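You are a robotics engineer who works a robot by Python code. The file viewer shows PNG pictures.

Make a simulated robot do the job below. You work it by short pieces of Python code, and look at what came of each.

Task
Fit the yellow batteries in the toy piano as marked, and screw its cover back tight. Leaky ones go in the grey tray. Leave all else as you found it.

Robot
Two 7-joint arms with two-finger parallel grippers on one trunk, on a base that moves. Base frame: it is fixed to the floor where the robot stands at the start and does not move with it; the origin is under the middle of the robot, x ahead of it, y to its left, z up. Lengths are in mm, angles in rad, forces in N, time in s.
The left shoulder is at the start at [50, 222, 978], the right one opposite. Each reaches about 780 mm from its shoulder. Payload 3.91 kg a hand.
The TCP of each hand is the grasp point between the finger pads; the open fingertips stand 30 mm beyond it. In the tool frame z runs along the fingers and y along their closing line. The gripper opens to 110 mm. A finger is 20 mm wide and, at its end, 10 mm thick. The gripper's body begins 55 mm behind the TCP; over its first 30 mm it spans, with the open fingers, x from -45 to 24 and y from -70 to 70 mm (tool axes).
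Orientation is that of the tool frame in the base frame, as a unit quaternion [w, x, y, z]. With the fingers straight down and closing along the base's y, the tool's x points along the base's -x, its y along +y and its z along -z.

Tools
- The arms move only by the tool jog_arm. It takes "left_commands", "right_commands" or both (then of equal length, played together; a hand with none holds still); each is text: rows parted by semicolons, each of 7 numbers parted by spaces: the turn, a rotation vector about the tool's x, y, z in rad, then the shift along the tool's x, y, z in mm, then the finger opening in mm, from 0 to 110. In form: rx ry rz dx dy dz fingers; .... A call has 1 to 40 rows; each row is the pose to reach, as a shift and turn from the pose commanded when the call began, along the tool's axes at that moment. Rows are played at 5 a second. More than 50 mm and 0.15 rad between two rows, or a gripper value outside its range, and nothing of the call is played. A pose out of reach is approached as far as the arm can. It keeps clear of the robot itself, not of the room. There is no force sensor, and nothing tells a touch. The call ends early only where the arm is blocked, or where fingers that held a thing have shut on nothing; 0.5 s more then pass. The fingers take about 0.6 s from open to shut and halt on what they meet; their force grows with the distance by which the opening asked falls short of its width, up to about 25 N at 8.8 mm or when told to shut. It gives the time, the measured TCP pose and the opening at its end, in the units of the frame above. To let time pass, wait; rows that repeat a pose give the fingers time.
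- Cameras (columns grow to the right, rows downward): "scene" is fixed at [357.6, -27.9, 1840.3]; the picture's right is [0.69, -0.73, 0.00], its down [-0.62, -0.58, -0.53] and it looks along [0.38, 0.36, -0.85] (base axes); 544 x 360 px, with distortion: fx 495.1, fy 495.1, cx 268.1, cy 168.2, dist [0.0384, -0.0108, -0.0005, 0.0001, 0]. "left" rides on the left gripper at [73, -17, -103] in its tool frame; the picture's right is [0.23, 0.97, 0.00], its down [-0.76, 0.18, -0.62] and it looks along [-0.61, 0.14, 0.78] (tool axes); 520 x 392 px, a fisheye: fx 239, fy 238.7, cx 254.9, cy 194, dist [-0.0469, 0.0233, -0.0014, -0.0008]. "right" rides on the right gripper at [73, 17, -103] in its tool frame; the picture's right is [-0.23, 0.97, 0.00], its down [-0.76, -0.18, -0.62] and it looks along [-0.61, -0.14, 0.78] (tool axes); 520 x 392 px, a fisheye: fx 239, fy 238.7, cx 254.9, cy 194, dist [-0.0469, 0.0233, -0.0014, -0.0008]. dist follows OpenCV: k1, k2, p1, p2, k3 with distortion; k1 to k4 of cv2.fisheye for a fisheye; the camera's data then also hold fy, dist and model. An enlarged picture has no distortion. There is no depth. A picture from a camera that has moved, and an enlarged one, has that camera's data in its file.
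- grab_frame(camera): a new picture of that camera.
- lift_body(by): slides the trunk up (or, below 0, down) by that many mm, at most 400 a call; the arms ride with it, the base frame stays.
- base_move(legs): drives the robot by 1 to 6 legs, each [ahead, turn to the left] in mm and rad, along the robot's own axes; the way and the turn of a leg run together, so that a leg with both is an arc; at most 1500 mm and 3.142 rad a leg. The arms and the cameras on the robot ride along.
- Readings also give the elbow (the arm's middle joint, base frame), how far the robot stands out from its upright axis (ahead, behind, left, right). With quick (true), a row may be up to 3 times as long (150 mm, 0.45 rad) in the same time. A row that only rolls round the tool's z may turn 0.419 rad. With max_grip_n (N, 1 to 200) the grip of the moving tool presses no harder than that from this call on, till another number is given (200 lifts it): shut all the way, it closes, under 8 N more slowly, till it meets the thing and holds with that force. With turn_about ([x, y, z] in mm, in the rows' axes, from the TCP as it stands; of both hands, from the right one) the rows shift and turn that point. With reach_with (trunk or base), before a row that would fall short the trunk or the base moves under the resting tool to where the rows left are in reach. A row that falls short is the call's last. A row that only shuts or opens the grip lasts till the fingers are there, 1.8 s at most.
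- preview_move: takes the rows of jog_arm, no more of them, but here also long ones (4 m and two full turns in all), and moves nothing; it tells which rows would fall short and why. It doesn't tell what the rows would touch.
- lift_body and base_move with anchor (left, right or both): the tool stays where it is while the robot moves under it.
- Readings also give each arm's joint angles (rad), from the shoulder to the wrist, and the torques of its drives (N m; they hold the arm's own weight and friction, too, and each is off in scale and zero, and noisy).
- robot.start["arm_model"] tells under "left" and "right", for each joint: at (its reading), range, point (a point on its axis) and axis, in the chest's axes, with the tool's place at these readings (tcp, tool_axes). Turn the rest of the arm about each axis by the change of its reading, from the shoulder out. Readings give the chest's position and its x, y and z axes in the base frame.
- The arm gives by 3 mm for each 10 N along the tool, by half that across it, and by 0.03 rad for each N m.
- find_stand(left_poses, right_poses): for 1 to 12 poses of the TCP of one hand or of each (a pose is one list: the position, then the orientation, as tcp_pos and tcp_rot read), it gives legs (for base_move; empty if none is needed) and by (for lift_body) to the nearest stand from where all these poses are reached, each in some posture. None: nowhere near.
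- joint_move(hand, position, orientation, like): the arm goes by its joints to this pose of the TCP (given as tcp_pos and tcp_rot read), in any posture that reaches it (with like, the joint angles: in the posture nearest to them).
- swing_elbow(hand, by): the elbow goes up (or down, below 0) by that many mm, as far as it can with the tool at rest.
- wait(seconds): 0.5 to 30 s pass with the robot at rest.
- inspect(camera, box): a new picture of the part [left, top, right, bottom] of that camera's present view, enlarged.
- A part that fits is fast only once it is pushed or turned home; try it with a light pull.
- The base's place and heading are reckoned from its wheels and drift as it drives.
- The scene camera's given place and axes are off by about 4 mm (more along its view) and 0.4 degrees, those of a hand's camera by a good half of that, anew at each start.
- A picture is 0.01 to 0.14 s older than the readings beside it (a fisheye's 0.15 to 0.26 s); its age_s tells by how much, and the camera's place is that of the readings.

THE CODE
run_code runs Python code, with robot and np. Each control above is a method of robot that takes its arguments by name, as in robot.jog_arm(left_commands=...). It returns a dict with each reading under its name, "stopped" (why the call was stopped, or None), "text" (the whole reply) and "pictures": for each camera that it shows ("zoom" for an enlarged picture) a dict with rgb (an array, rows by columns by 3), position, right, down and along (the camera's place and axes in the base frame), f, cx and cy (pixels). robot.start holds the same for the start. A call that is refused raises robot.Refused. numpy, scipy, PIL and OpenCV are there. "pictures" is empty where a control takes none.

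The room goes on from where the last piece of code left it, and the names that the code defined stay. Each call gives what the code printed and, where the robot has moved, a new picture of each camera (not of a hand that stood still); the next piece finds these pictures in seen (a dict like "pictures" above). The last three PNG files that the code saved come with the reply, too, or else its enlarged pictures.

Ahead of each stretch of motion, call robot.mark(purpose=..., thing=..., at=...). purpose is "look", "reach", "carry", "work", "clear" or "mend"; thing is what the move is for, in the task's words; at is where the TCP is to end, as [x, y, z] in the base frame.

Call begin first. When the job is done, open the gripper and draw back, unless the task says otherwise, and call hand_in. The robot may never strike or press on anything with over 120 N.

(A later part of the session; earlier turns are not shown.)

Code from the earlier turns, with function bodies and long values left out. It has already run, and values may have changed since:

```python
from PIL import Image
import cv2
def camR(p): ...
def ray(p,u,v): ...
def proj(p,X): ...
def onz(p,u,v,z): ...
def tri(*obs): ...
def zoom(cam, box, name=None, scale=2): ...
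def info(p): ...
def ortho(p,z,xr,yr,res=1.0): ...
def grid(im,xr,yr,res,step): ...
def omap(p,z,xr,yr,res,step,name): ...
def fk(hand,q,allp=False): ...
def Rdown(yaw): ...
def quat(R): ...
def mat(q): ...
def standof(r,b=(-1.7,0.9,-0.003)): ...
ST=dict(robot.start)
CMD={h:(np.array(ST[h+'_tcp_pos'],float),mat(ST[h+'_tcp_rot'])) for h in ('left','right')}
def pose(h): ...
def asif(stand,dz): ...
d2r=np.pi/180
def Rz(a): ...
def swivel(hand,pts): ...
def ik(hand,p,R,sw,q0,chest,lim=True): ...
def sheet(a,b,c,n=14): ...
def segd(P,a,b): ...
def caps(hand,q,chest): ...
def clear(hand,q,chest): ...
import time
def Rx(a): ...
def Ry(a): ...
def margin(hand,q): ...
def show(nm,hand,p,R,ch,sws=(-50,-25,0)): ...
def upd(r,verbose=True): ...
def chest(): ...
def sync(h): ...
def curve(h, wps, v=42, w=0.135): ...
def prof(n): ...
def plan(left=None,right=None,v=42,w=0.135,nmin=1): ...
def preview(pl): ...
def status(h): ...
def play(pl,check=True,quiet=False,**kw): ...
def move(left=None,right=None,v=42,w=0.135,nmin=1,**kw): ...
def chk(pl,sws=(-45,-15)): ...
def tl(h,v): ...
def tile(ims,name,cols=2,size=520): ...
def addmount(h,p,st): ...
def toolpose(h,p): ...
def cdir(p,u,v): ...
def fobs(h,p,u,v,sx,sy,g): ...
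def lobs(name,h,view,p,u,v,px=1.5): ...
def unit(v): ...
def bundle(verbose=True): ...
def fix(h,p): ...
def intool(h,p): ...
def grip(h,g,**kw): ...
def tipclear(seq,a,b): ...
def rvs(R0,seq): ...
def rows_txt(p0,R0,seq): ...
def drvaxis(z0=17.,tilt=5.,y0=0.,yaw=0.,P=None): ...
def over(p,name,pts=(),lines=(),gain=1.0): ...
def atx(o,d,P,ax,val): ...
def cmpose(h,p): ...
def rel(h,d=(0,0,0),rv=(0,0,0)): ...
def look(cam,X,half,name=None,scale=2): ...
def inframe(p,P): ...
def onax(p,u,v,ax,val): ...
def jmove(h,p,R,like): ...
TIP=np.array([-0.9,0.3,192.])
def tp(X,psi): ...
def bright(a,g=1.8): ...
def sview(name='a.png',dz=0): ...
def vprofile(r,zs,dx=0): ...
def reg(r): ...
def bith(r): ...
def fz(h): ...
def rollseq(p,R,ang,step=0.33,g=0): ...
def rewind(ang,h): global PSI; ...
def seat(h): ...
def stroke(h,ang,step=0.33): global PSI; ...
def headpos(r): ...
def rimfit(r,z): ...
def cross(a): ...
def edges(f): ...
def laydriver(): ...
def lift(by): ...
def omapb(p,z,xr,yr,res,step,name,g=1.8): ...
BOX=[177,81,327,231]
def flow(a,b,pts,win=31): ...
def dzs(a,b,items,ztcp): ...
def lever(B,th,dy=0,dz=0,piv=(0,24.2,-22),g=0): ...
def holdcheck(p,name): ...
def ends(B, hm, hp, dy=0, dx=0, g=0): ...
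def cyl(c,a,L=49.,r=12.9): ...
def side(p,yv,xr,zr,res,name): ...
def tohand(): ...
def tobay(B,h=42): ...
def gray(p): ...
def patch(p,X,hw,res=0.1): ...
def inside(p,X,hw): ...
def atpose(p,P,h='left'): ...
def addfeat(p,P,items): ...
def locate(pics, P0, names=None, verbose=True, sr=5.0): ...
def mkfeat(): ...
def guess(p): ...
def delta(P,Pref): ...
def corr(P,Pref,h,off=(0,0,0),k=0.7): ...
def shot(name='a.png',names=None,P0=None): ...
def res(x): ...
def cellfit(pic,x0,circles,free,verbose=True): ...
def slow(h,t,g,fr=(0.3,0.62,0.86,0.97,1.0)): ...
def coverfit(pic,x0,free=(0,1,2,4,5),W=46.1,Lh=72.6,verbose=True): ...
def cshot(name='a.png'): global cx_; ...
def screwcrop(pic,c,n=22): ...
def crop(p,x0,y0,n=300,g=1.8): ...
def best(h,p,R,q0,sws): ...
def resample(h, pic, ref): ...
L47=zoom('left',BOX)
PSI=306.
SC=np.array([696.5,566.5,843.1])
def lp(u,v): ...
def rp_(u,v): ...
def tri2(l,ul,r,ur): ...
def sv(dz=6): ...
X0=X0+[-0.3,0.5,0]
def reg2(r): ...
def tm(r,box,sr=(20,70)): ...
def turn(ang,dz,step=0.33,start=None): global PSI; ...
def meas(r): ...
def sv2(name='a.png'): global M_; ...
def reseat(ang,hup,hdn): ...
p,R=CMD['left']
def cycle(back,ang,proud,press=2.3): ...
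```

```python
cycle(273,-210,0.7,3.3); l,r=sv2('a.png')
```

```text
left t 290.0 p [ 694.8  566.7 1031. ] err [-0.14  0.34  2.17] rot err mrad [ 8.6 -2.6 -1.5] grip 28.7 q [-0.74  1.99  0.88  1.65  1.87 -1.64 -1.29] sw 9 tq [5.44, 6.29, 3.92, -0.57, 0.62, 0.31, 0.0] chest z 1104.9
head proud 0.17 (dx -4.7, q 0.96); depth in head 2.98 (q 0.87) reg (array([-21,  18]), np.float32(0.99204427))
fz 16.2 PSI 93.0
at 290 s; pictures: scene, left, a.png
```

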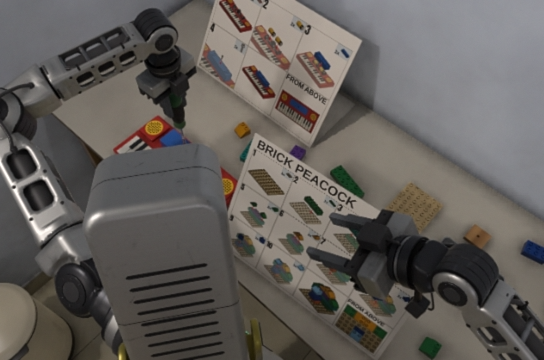

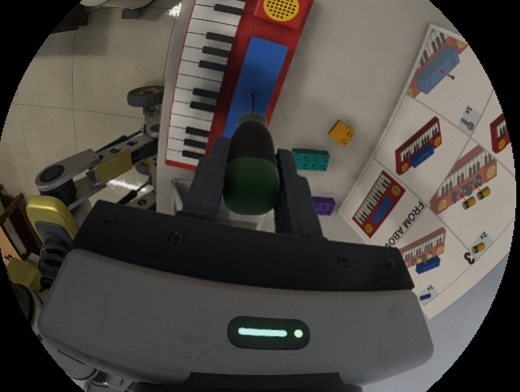

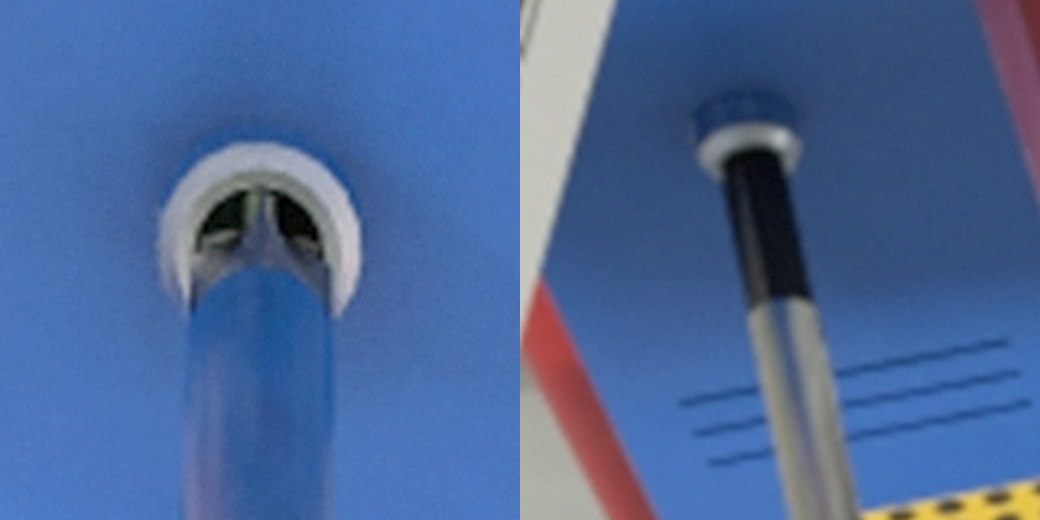

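```python
def pyaw():
    # heading of the piano against things on the table, from the scene camera
    s=zoom('scene',[105,95,255,215]); return s
S50=pyaw()
def sshift(s):
    out=[]
    for X in ([693,692,819],[693,440,819]):
        u=proj(S50,X)[0].astype(int); t=S50['rgb'][u[1]-50:u[1]+50,u[0]-10:u[0]+60]; 
        m=cv2.matchTemplate(s['rgb'][u[1]-110:u[1]+110,u[0]-70:u[0]+120],t,cv2.TM_CCOEFF_NORMED); y,x=np.unravel_index(m.argmax(),m.shape); out.append((x-60,y-60,round(float(m.max()),2)))
    print('speaker shifts (2.6 px/mm)',out)
play({'left':turn(-66,-0.6,0.25)}); l,r=sv2('a.png'); s_=pyaw(); sshift(s_)
```

```text
left t 291.7 p [ 695.6  565.8 1031.8] err [ 0.66 -0.56  3.57] rot err mrad [10.1 -7.9 -3.1] grip 28.7 q [-0.78  1.97  0.95  1.66  1.85 -1.66 -2.43] sw 7 tq [5.47, 6.12, 3.59, -0.56, 0.41, 0.1, 0.01] chest z 1104.3
head proud 0.17 (dx -4.7, q 0.99); depth in head 3.07 (q 0.96) reg (array([-21,  19]), np.float32(0.9956779))
fz 15.8 PSI 27.0
speaker shifts (2.6 px/mm) [(np.int64(0), np.int64(0), 1.0), (np.int64(0), np.int64(0), 0.99)]
at 292 s; pictures: scene, left, a.png
```

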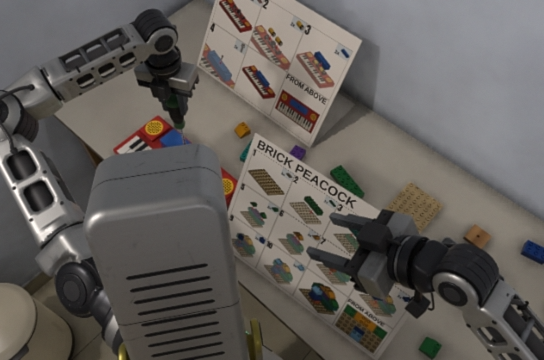

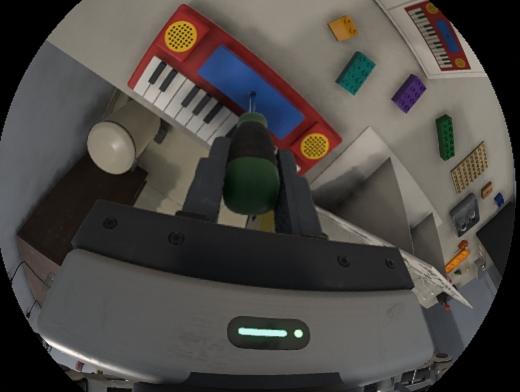

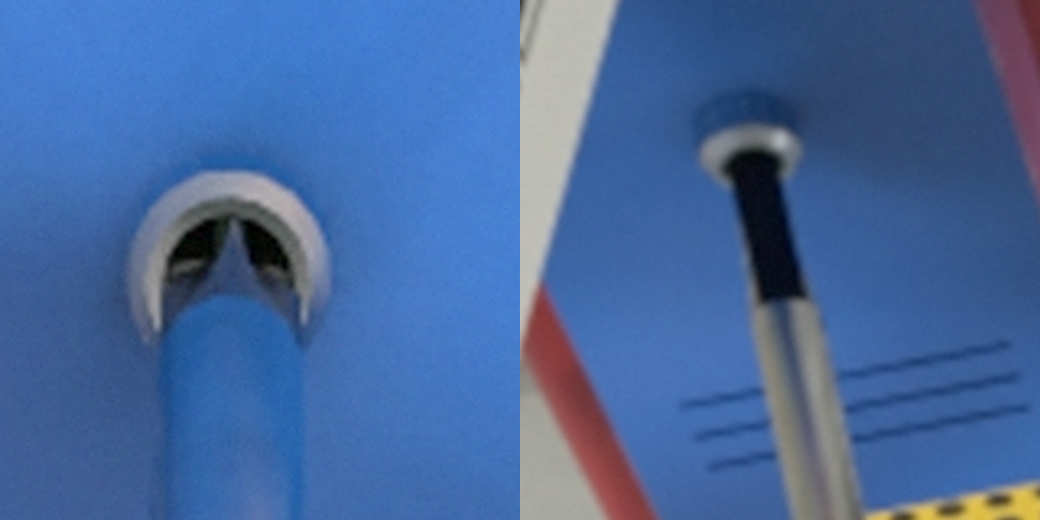

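```python
s=reseat(183,2.4,0.1-2.9-4.3); s+=turn(-70,-0.3,0.22,start=s[-1][:2]); play({'left':s})
l,r=sv2('a.png'); sshift(pyaw())
```

```text
left t 297.1 p [ 694.6  566.7 1030.3] err [1.03 0.46 2.9 ] rot err mrad [ 3.1 -3.2  2.1] grip 28.7 q [-0.69  2.    0.81  1.65  1.9  -1.61 -0.47] sw 11 tq [4.62, 6.57, 3.18, -0.38, 0.48, 0.19, 0.02] chest z 1104.1
head proud -0.06 (dx -4.3, q 0.98); depth in head 3.07 (q 0.91) reg (array([-20,  18]), np.float32(0.99803567))
fz 14.2 PSI 140.0
speaker shifts (2.6 px/mm) [(np.int64(0), np.int64(0), 1.0), (np.int64(0), np.int64(0), 1.0)]
at 297 s; pictures: scene, left, a.png
```

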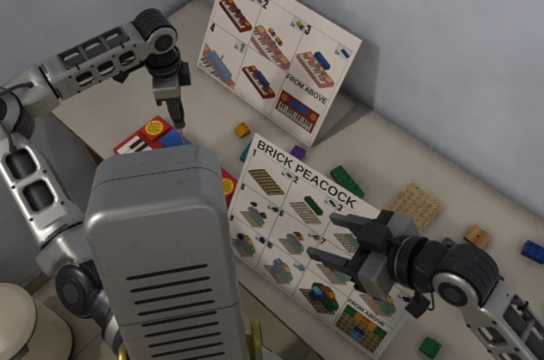

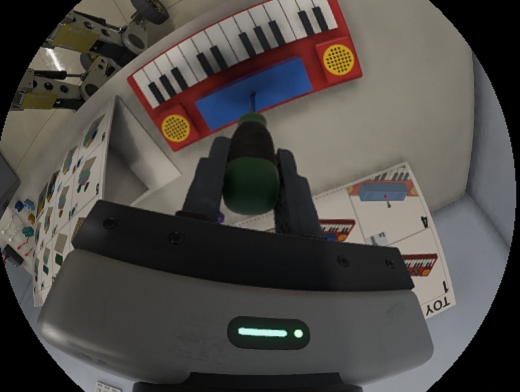

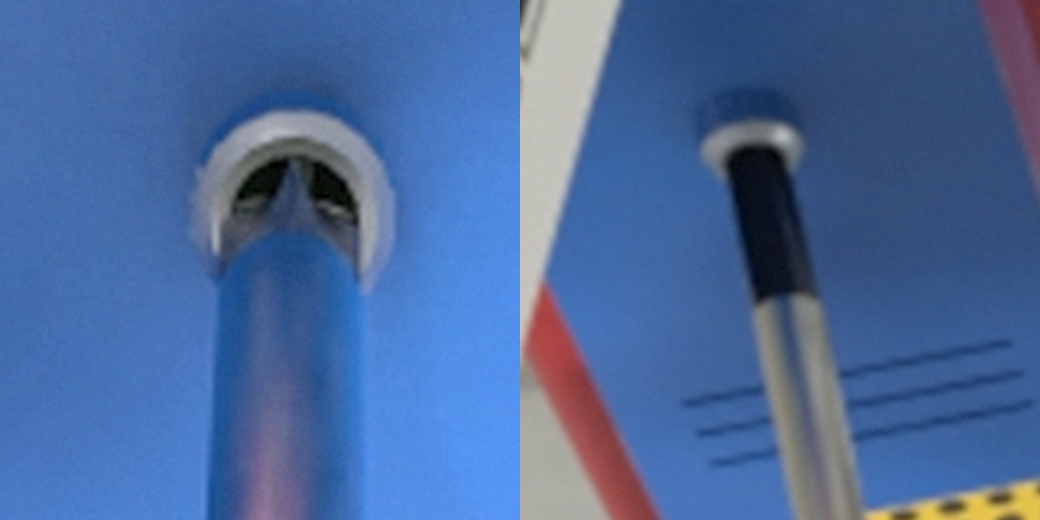

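```python
for k in range(3):
    play({'left':turn(-35,-0.1,0.18)})
    l,r=sv2('abc'[k]+'.png'); sshift(pyaw())
    if abs(ST['left_joint torques'][6]-0.01)>0.06 or M_[1]<2.7 or reg2(r)[1]<0.98: break
```

```text
left t 299.0 p [ 695.9  565.8 1031.5] err [ 2.33 -0.44  4.2 ] rot err mrad [ 7.9 -6.1  3.6] grip 28.7 q [-0.7   1.99  0.83  1.66  1.89 -1.62 -1.07] sw 10 tq [5.28, 6.24, 2.55, 0.06, 0.37, 0.12, 0.04] chest z 1104.1
head proud 0.03 (dx -4.7, q 0.96); depth in head 3.07 (q 0.92) reg (array([-21,  18]), np.float32(0.99370855))
fz 14.1 PSI 105.0
speaker shifts (2.6 px/mm) [(np.int64(0), np.int64(0), 1.0), (np.int64(0), np.int64(0), 1.0)]
left t 300.4 p [ 696.2  565.9 1031.5] err [ 2.63 -0.34  4.3 ] rot err mrad [ 6.9 -9.8 16.4] grip 28.7 q [-0.74  1.98  0.89  1.66  1.87 -1.64 -1.67] sw 9 tq [4.73, 6.35, 3.24, -0.05, 0.31, 0.11, -0.38] chest z 1104.9
head proud -0.01 (dx -5.3, q 0.95); depth in head 2.98 (q 0.86) reg (array([-21,  18]), np.float32(0.9874709))
fz 14.2 PSI 70.0
speaker shifts (2.6 px/mm) [(np.int64(0), np.int64(0), 1.0), (np.int64(0), np.int64(0), 1.0)]
at 300 s; pictures: scene, left, a.png, b.png
```

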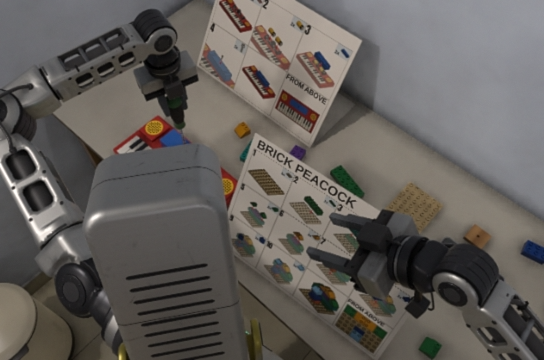

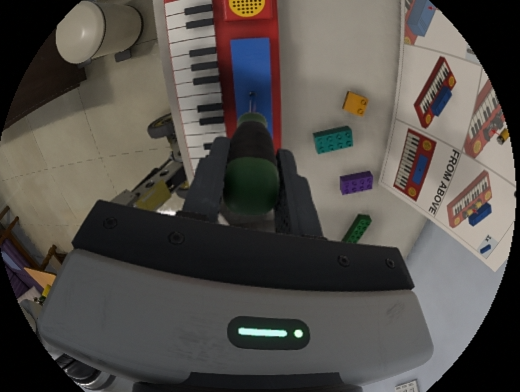

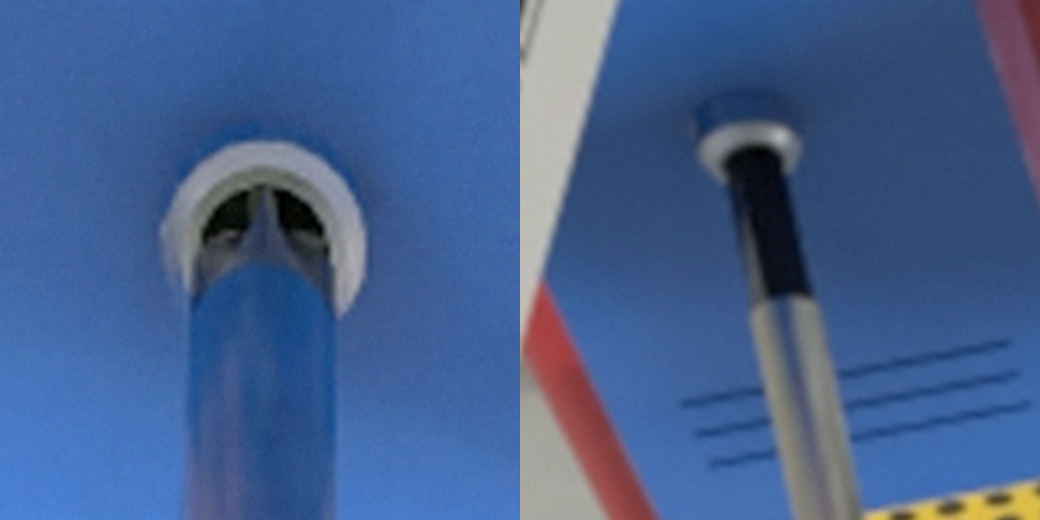

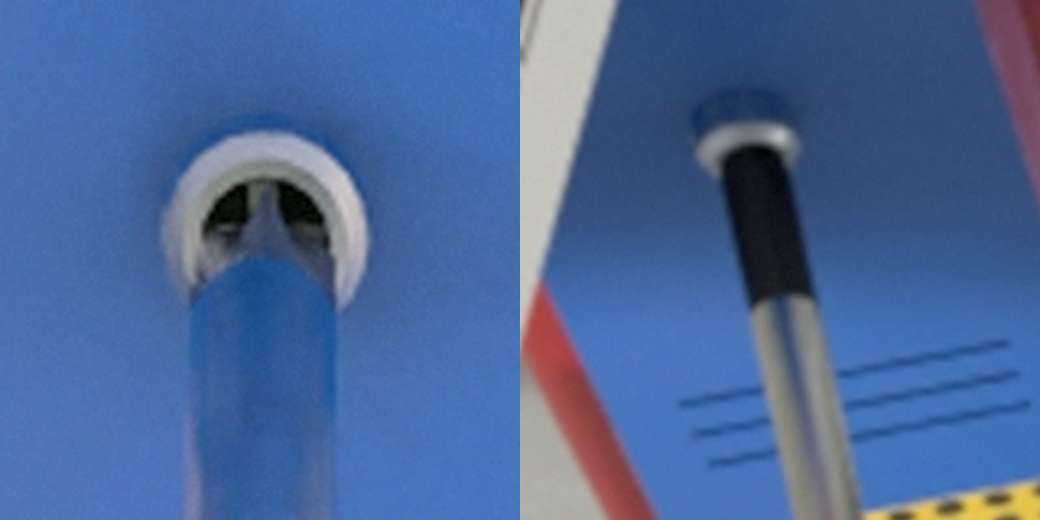

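```python
def angview():
    ls=[look('left',SC,14) for i in range(4)]; l=ls[0]; l['rgb']=np.mean([x['rgb'].astype(float) for x in ls],0).astype(np.uint8)
    h=zoom('left',BOX); return l,h
def hcrop(l):
    u=proj(intool('left',l),TIP+[0,-0.4,-3])[0].astype(int)
    return np.array(Image.fromarray(bright(l['rgb'][u[1]-80:u[1]+80,u[0]-80:u[0]+80],2.4)).resize((520,520),Image.BICUBIC))
A1,H1=angview(); W1=zoom('left',[170,0,330,130])
tile([hcrop(A1),bright(H1['rgb'],1.6),bright(W1['rgb'],1.4),bright(L47['rgb'],1.6)],'a.png')
```

```text
at 300 s; pictures: a.png
```

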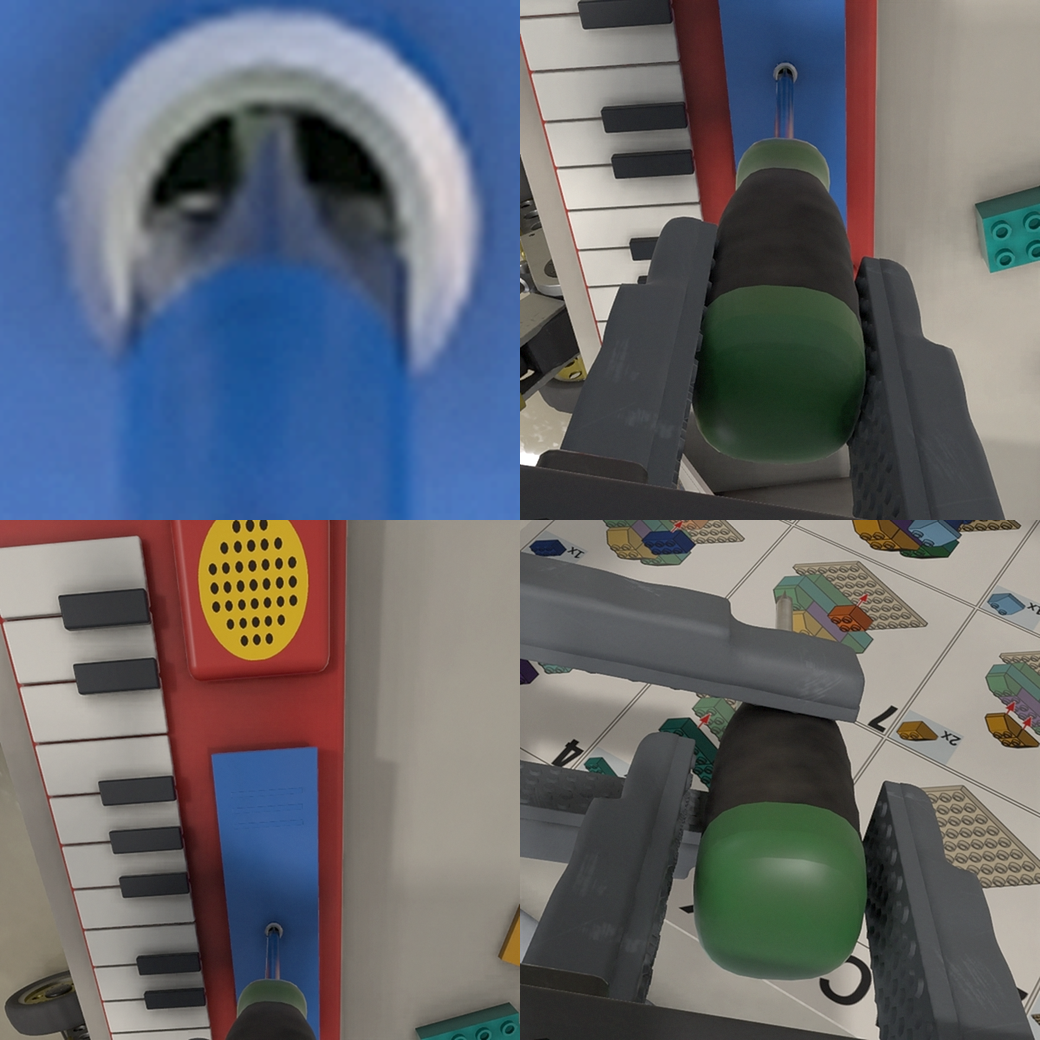

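```python
p,R=CMD['left']; PSI-=8
play({'left':[(p,R@Rz(a*d2r),0) for a in (2.5,5,7,8,8)]})
l,r=sv2('b.png'); sshift(pyaw())
A2,H2=angview(); W2=zoom('left',[170,0,330,130])
tile([hcrop(A2),bright(H2['rgb'],1.6),bright(W2['rgb'],1.4),hcrop(A1)],'a.png')
```

```text
left t 301.6 p [ 696.4  566.  1031.5] err [ 2.83 -0.24  4.3 ] rot err mrad [ 0.3 -4.5 23.4] grip 28.7 q [-0.75  1.98  0.9   1.65  1.87 -1.64 -1.8 ] sw 9 tq [4.83, 6.25, 3.03, -0.1, 0.29, 0.04, -0.4] chest z 1104.9
head proud -0.10 (dx -4.3, q 0.95); depth in head 3.02 (q 0.87) reg (array([-21,  18]), np.float32(0.9782999))
fz 14.1 PSI 62.0
speaker shifts (2.6 px/mm) [(np.int64(0), np.int64(0), 1.0), (np.int64(0), np.int64(0), 1.0)]
at 302 s; pictures: scene, left, b.png, a.png
```

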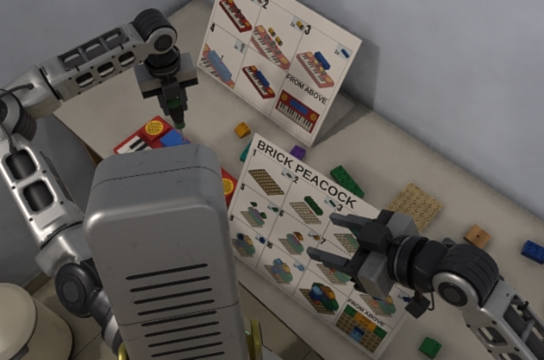

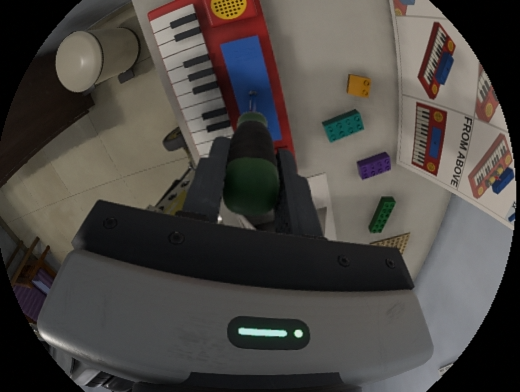

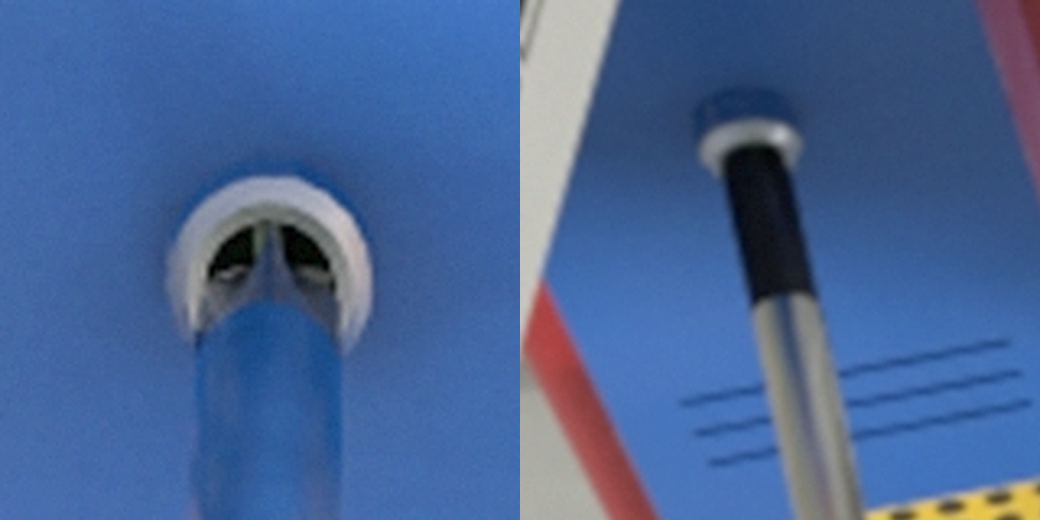

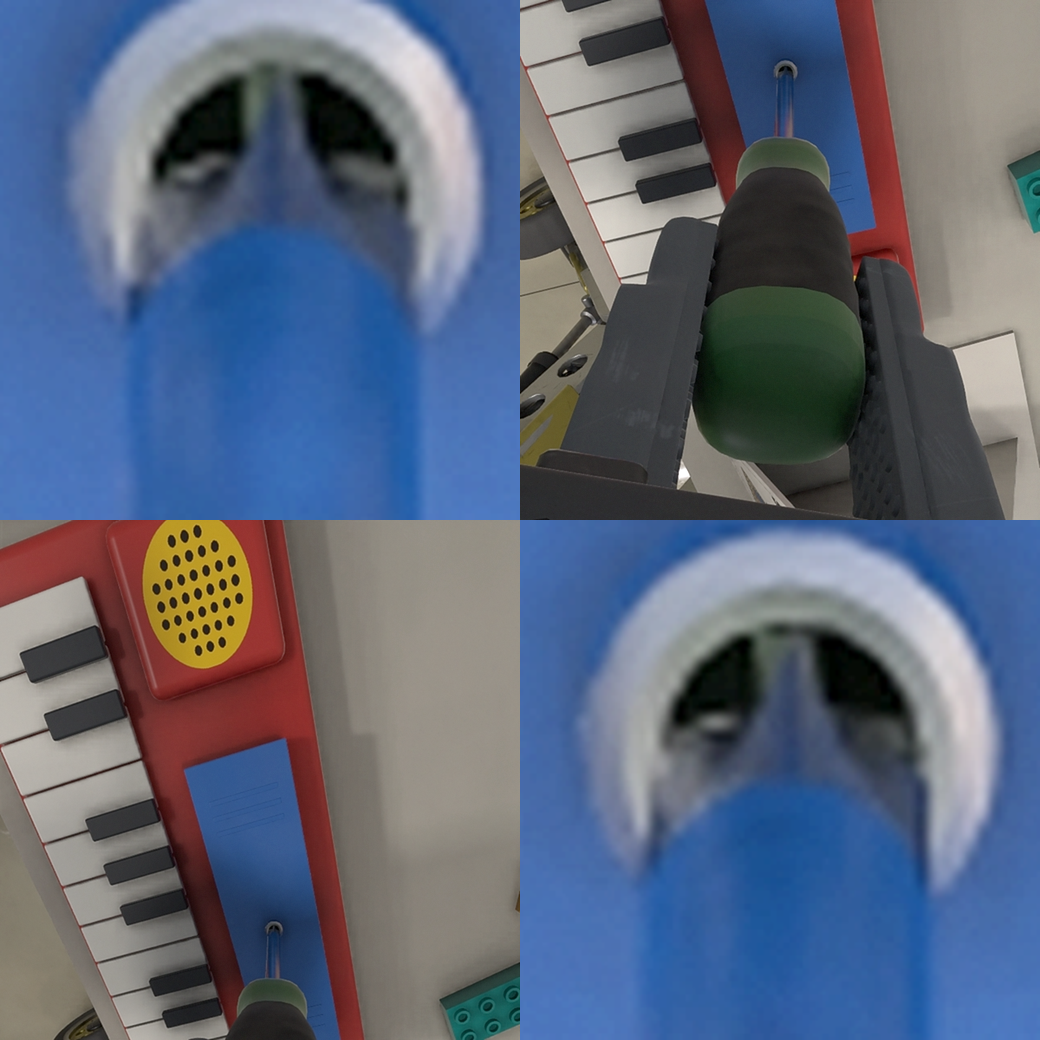

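```python
ims=[]
for k in range(3):
    p,R=CMD['left']; PSI-=12
    play({'left':[(p,R@Rz(a*d2r),0) for a in (3,7,10.5,12,12)]})
    l,r=sv2('b.png'); sshift(pyaw())
    A2,H2=angview(); ims+=[hcrop(A2),bright(H2['rgb'],1.6)]
    tq=ST['left_joint torques'][6]
    if not(-0.5<tq<-0.3) or M_[1]<2.75 or reg2(r)[1]<0.96: break
tile(ims[-4:],'a.png')
```

```text
left t 302.7 p [ 694.8  566.6 1030.3] err [1.23 0.36 3.1 ] rot err mrad [-2.1 -9.8 23.3] grip 28.7 q [-0.75  1.97  0.9   1.66  1.87 -1.64 -2.01] sw 8 tq [5.95, 6.89, 3.73, 0.36, 0.04, 0.19, -0.46] chest z 1104.9
head proud 0.03 (dx -4.3, q 0.96); depth in head 3.02 (q 0.91) reg (array([-20,  18]), np.float32(0.9769826))
fz 16.7 PSI 50.0
speaker shifts (2.6 px/mm) [(np.int64(0), np.int64(0), 0.98), (np.int64(0), np.int64(0), 1.0)]
left t 303.8 p [ 695.7  565.2 1030.3] err [ 2.13 -1.04  3.1 ] rot err mrad [ 1.3 -3.8 28.3] grip 28.8 q [-0.76  1.98  0.9   1.65  1.87 -1.65 -2.21] sw 8 tq [4.91, 6.59, 3.27, 0.27, 0.27, 0.18, -0.64] chest z 1104.9
head proud -0.14 (dx -5.7, q 0.97); depth in head 3.07 (q 0.95) reg (array([-21,  18]), np.float32(0.9943119))
fz 14.5 PSI 38.0
speaker shifts (2.6 px/mm) [(np.int64(0), np.int64(0), 0.99), (np.int64(0), np.int64(0), 1.0)]
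at 304 s; pictures: scene, left, b.png, a.png
```

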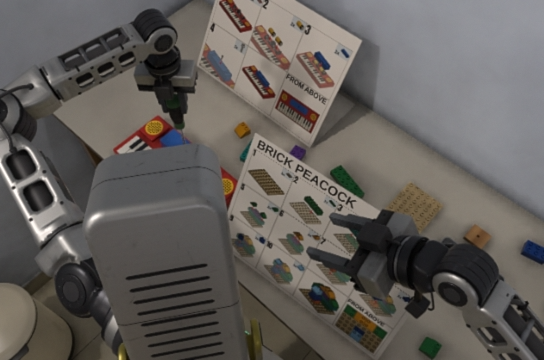

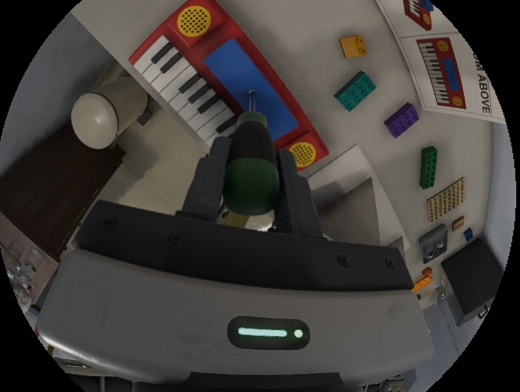

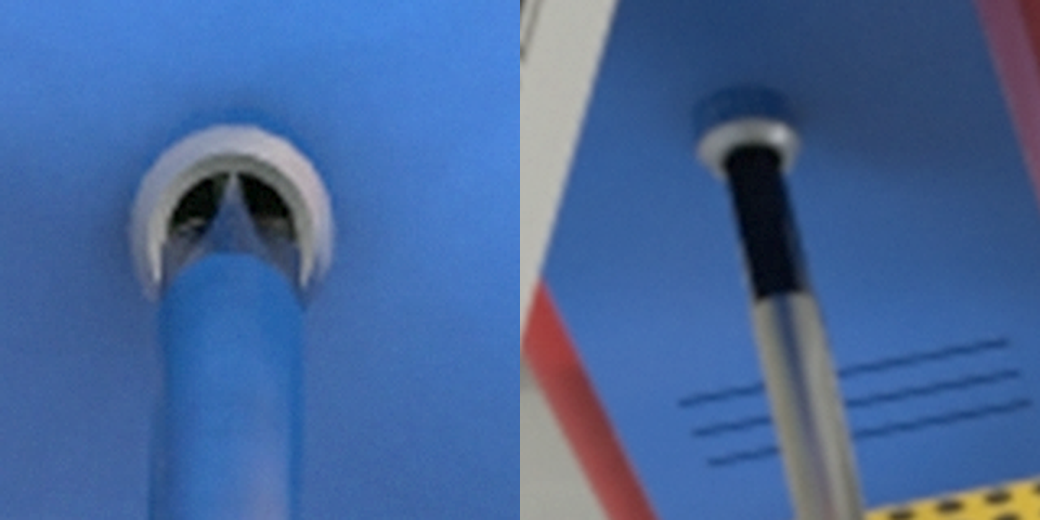

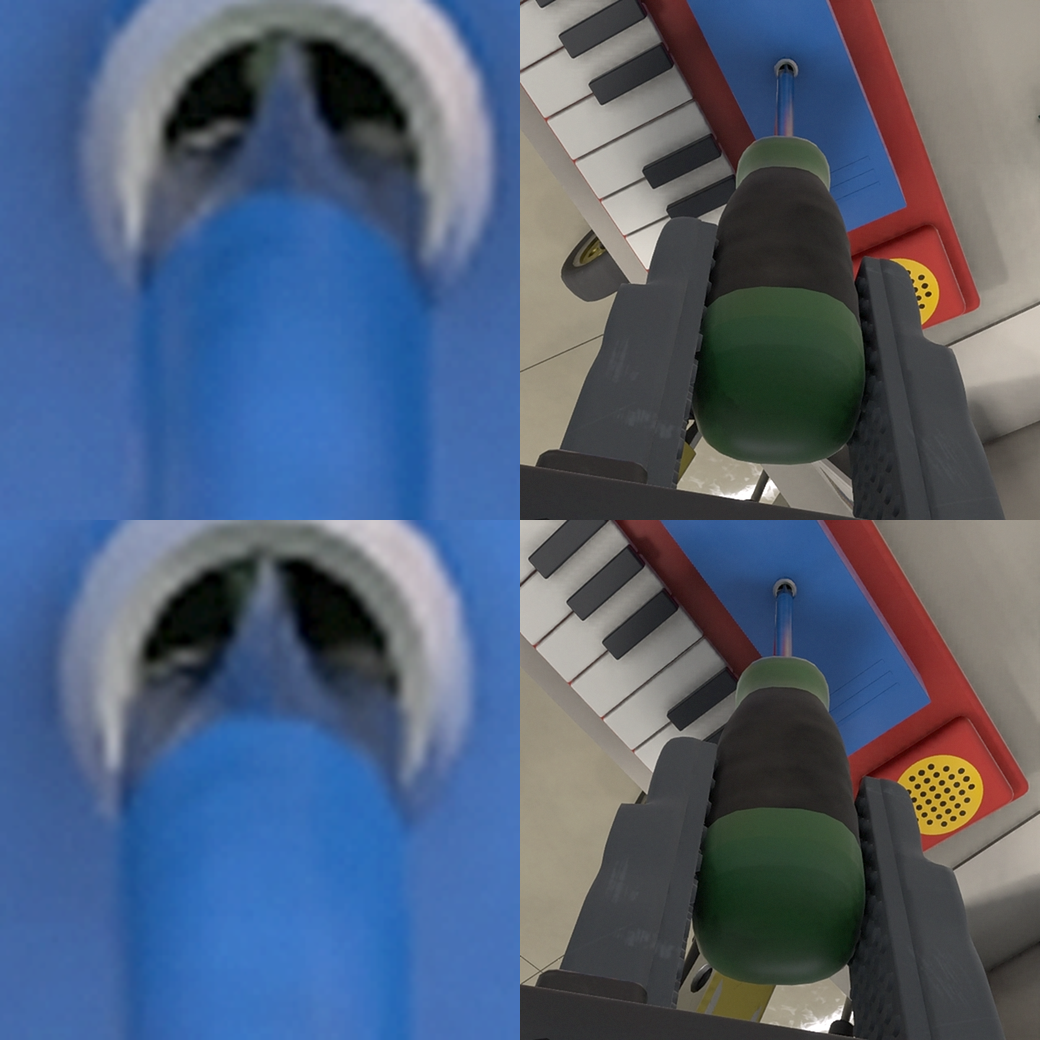

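```python
A3,H3=A2,H2
p,R=CMD['left']; PSI-=5
play({'left':[(p,R@Rz(a*d2r),0) for a in (1.5,3,4.5,5,5)]})
l,r=sv2('b.png'); sshift(pyaw())
A2,H2=angview(); tile([hcrop(A3),bright(H3['rgb'],1.6),hcrop(A2),bright(H2['rgb'],1.6)],'a.png')
```

```text
left t 305.2 p [ 695.6  565.1 1030.3] err [ 2.03 -1.14  3.1 ] rot err mrad [ 2.5 -1.3 27.1] grip 28.8 q [-0.76  1.98  0.91  1.65  1.87 -1.65 -2.3 ] sw 8 tq [5.03, 6.57, 3.14, 0.05, -0.08, 0.35, -0.6] chest z 1104.9
head proud -0.06 (dx -5.3, q 0.98); depth in head 3.11 (q 0.96) reg (array([-21,  17]), np.float32(0.9971639))
fz 14.6 PSI 33.0
speaker shifts (2.6 px/mm) [(np.int64(0), np.int64(0), 1.0), (np.int64(0), np.int64(0), 1.0)]
at 305 s; pictures: scene, left, b.png, a.png
```

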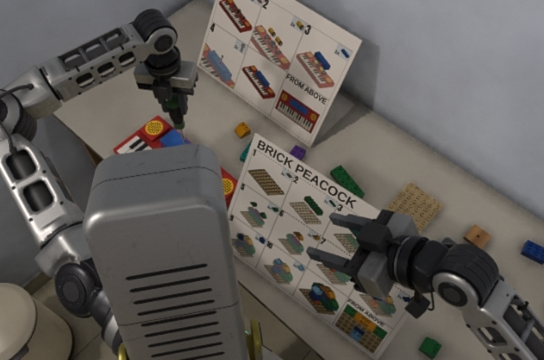

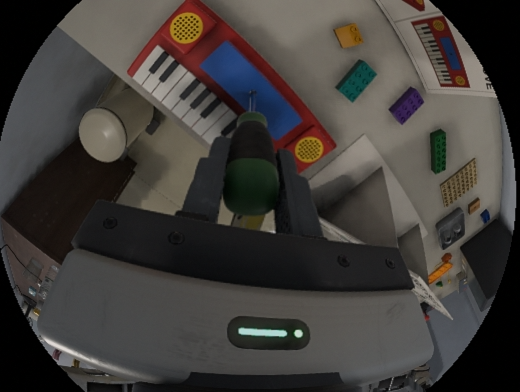

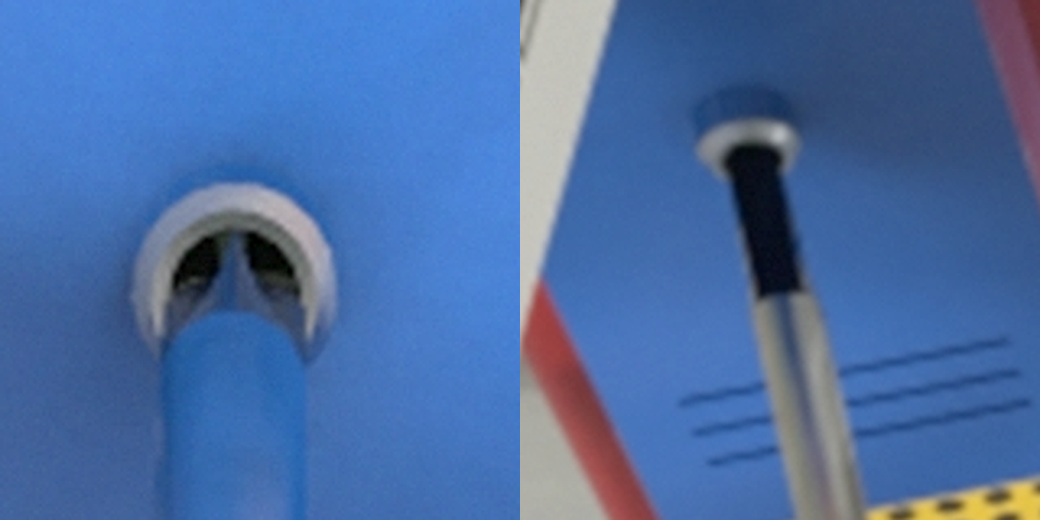

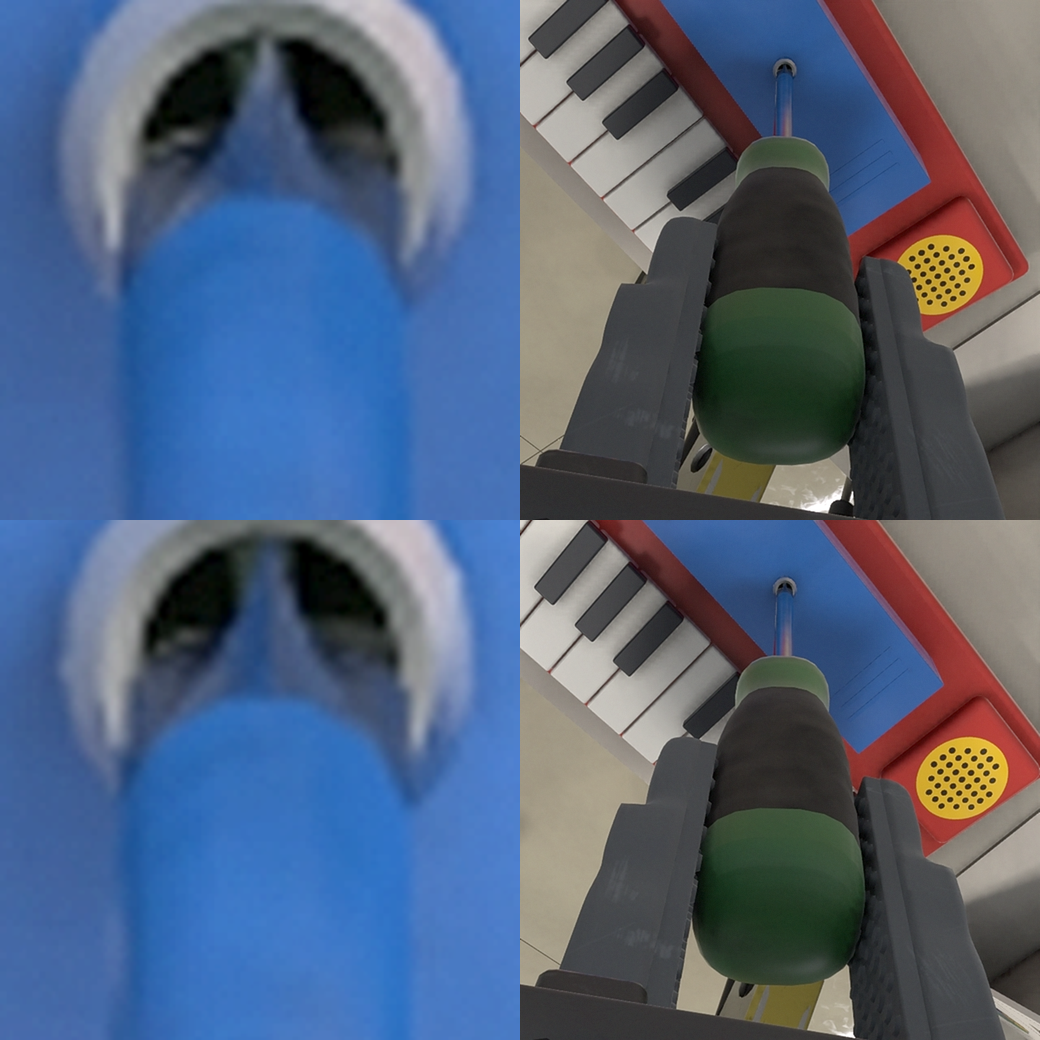

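```python
ims=[]
for k in range(2):
    p,R=CMD['left']; PSI-=11
    play({'left':[(p,R@Rz(a*d2r),0) for a in (3,6.5,9.5,11,11)]})
    l,r=sv2('b.png'); sshift(pyaw())
    A2,H2=angview(); ims+=[hcrop(A2),bright(H2['rgb'],1.6)]
    tq=ST['left_joint torques'][6]
    if not(-0.76<tq<-0.55) or M_[1]<2.75 or reg2(r)[1]<0.98 or ST['left_grip_width']>29.1: break
tile(ims[-4:],'a.png')
```

```text
left t 306.6 p [ 696.4  566.4 1032. ] err [2.83 0.16 4.8 ] rot err mrad [ 0.   0.  28.9] grip 28.7 q [-0.79  1.97  0.95  1.64  1.86 -1.66 -2.49] sw 7 tq [6.03, 5.81, 3.7, 0.42, -0.11, 0.33, -0.74] chest z 1103.4
head proud -0.06 (dx -4.7, q 0.98); depth in head 3.02 (q 0.95) reg (array([-20,  20]), np.float32(0.993892))
fz 16.2 PSI 22.0
speaker shifts (2.6 px/mm) [(np.int64(0), np.int64(0), 1.0), (np.int64(0), np.int64(0), 1.0)]
left t 307.7 p [ 694.2  567.  1032.1] err [0.63 0.76 4.9 ] rot err mrad [ -1.  -10.1  30.4] grip 28.9 q [-0.79  1.96  0.95  1.65  1.85 -1.66 -2.68] sw 7 tq [5.34, 5.74, 3.23, 0.5, 0.05, 0.26, -0.85] chest z 1103.5
head proud -0.06 (dx -5.3, q 0.98); depth in head 3.02 (q 0.93) reg (array([-1, 21]), np.float32(0.9928086))
fz 14.6 PSI 11.0
speaker shifts (2.6 px/mm) [(np.int64(0), np.int64(0), 1.0), (np.int64(0), np.int64(0), 1.0)]
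at 308 s; pictures: scene, left, b.png, a.png
```

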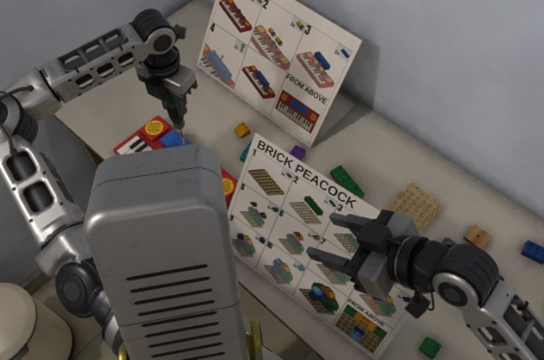

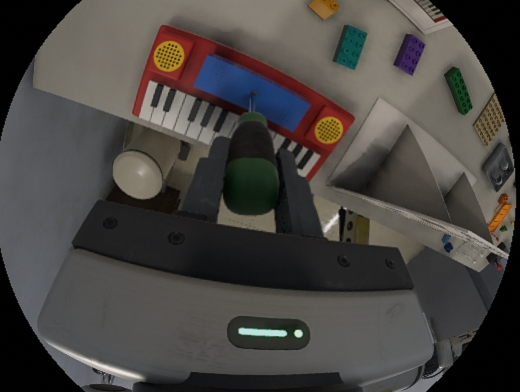

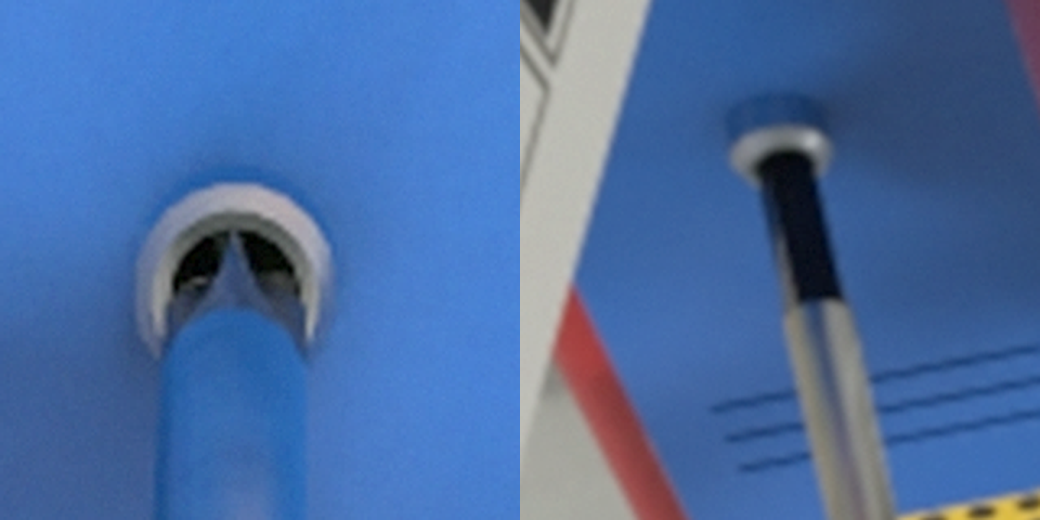

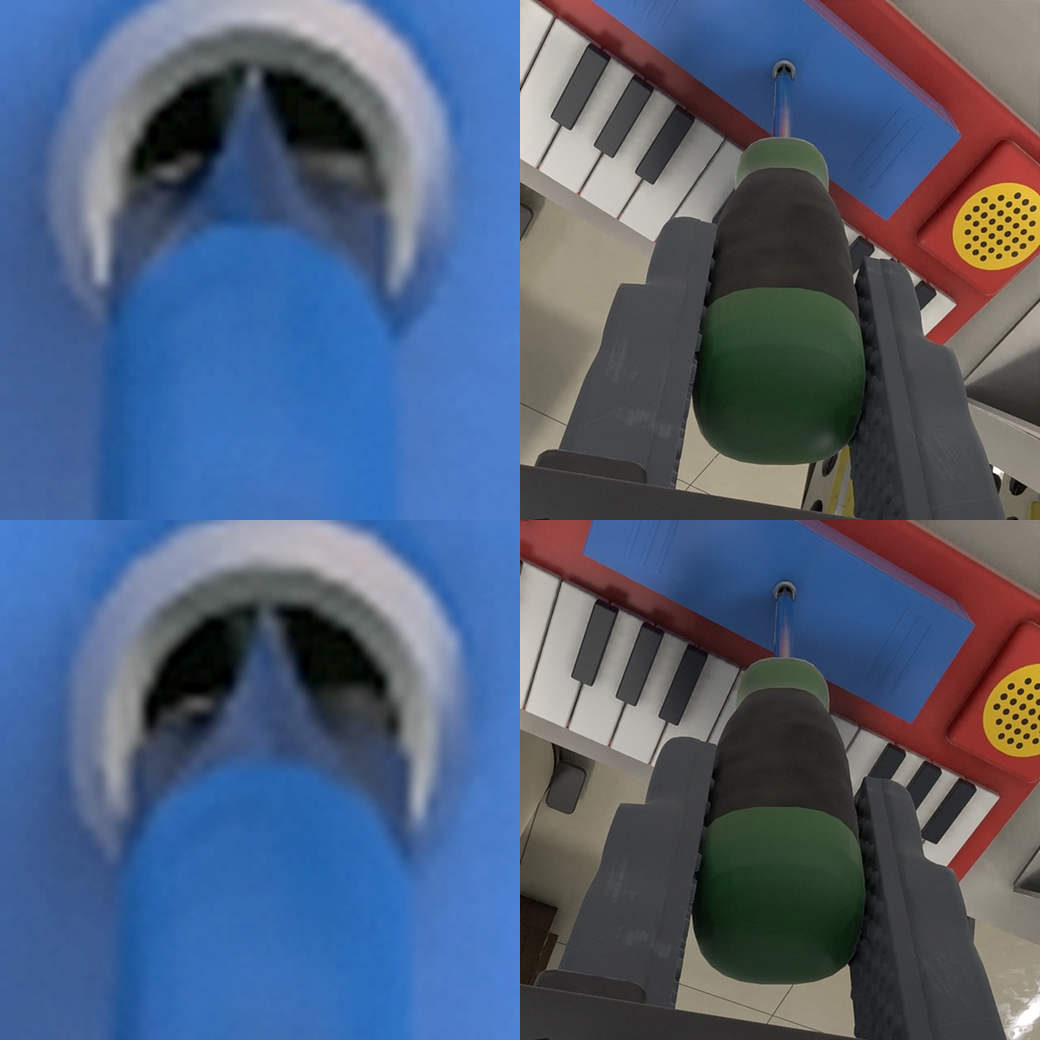

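```python
for n in ('L8','L9','L10','L11','L12','L13','L14','L16'):
    t,R=toolpose('left',globals()[n]); print(n,t,round(np.degrees(np.arctan2(R[1,0],R[0,0])),1))
for n in ('R10','R11','R12','R13','R14'): print(n,headpos(globals()[n]))
ims=[]
for n in ('R9','R10','R11','R12','R13','R14'):
    x=globals()[n]; sh,_=reg(x); ims.append(np.array(Image.fromarray(bright(x['rgb'][410+sh[1]:610+sh[1],440+sh[0]:640+sh[0]],1.8)).resize((400,400),Image.BICUBIC)))
Image.fromarray(np.vstack([np.hstack(ims[:3]),np.hstack(ims[3:])])).save('a.png')
import linecache
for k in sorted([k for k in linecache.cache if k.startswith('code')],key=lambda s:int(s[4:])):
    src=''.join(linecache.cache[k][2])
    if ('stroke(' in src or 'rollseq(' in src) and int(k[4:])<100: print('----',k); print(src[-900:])
```

```text
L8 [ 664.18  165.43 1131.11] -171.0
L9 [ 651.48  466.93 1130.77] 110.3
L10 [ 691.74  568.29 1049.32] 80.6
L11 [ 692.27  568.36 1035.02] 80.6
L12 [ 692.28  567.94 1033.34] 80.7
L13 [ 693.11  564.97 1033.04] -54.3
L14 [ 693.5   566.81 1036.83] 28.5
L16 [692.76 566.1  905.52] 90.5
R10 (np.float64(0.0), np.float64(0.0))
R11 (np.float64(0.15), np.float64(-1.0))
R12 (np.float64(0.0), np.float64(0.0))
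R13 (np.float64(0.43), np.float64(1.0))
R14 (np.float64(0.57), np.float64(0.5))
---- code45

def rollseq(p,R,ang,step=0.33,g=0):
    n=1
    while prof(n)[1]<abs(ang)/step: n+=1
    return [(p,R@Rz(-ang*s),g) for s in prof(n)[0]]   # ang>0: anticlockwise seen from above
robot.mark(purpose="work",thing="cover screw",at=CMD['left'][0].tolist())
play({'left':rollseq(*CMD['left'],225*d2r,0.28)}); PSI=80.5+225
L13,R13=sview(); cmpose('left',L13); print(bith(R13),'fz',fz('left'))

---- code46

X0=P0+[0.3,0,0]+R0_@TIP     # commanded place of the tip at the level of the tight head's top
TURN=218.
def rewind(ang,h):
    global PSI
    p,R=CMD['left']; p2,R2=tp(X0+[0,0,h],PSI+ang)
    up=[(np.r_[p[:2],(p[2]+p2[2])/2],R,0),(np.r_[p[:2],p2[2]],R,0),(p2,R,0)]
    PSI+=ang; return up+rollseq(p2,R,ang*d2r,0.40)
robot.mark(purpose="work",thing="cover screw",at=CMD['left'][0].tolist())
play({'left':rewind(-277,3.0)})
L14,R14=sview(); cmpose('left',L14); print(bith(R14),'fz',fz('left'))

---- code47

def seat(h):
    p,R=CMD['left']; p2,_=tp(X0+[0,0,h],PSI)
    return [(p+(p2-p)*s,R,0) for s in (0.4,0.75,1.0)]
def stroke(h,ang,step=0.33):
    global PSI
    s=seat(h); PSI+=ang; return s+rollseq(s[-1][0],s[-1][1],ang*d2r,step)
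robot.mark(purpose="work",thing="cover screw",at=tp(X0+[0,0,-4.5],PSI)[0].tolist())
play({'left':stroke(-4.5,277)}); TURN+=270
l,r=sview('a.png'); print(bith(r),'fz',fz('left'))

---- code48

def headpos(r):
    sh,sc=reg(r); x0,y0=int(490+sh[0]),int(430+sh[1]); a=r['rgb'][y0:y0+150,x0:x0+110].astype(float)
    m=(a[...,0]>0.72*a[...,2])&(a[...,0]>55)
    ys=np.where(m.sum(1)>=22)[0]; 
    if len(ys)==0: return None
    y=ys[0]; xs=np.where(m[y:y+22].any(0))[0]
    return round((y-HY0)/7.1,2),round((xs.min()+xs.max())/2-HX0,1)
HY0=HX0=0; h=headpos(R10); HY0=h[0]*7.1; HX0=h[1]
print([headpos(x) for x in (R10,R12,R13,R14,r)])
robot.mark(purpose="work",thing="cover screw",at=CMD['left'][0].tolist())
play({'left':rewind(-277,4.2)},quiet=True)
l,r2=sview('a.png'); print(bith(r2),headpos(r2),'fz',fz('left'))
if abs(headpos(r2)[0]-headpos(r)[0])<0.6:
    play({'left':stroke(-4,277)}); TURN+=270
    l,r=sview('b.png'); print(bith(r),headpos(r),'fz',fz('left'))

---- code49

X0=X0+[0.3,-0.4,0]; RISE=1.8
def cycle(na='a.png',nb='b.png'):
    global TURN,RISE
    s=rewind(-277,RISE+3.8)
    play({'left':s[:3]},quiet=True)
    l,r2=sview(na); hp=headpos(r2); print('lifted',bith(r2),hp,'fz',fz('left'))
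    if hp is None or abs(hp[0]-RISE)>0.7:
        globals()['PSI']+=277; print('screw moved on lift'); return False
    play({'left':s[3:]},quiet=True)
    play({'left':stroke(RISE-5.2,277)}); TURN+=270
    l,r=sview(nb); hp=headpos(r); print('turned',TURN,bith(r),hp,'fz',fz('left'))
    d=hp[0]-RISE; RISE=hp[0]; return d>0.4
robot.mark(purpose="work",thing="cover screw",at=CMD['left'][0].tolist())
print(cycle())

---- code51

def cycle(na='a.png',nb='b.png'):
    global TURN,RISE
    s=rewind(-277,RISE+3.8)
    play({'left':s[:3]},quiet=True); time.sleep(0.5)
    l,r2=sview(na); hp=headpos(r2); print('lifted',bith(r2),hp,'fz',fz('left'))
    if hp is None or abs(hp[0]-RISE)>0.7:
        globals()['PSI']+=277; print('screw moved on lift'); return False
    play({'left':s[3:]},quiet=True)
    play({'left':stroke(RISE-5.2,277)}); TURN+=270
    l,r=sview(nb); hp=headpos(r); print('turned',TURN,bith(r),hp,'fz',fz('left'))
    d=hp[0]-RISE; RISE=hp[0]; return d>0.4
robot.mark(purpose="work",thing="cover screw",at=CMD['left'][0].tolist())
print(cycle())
at 308 s; pictures: a.png
```

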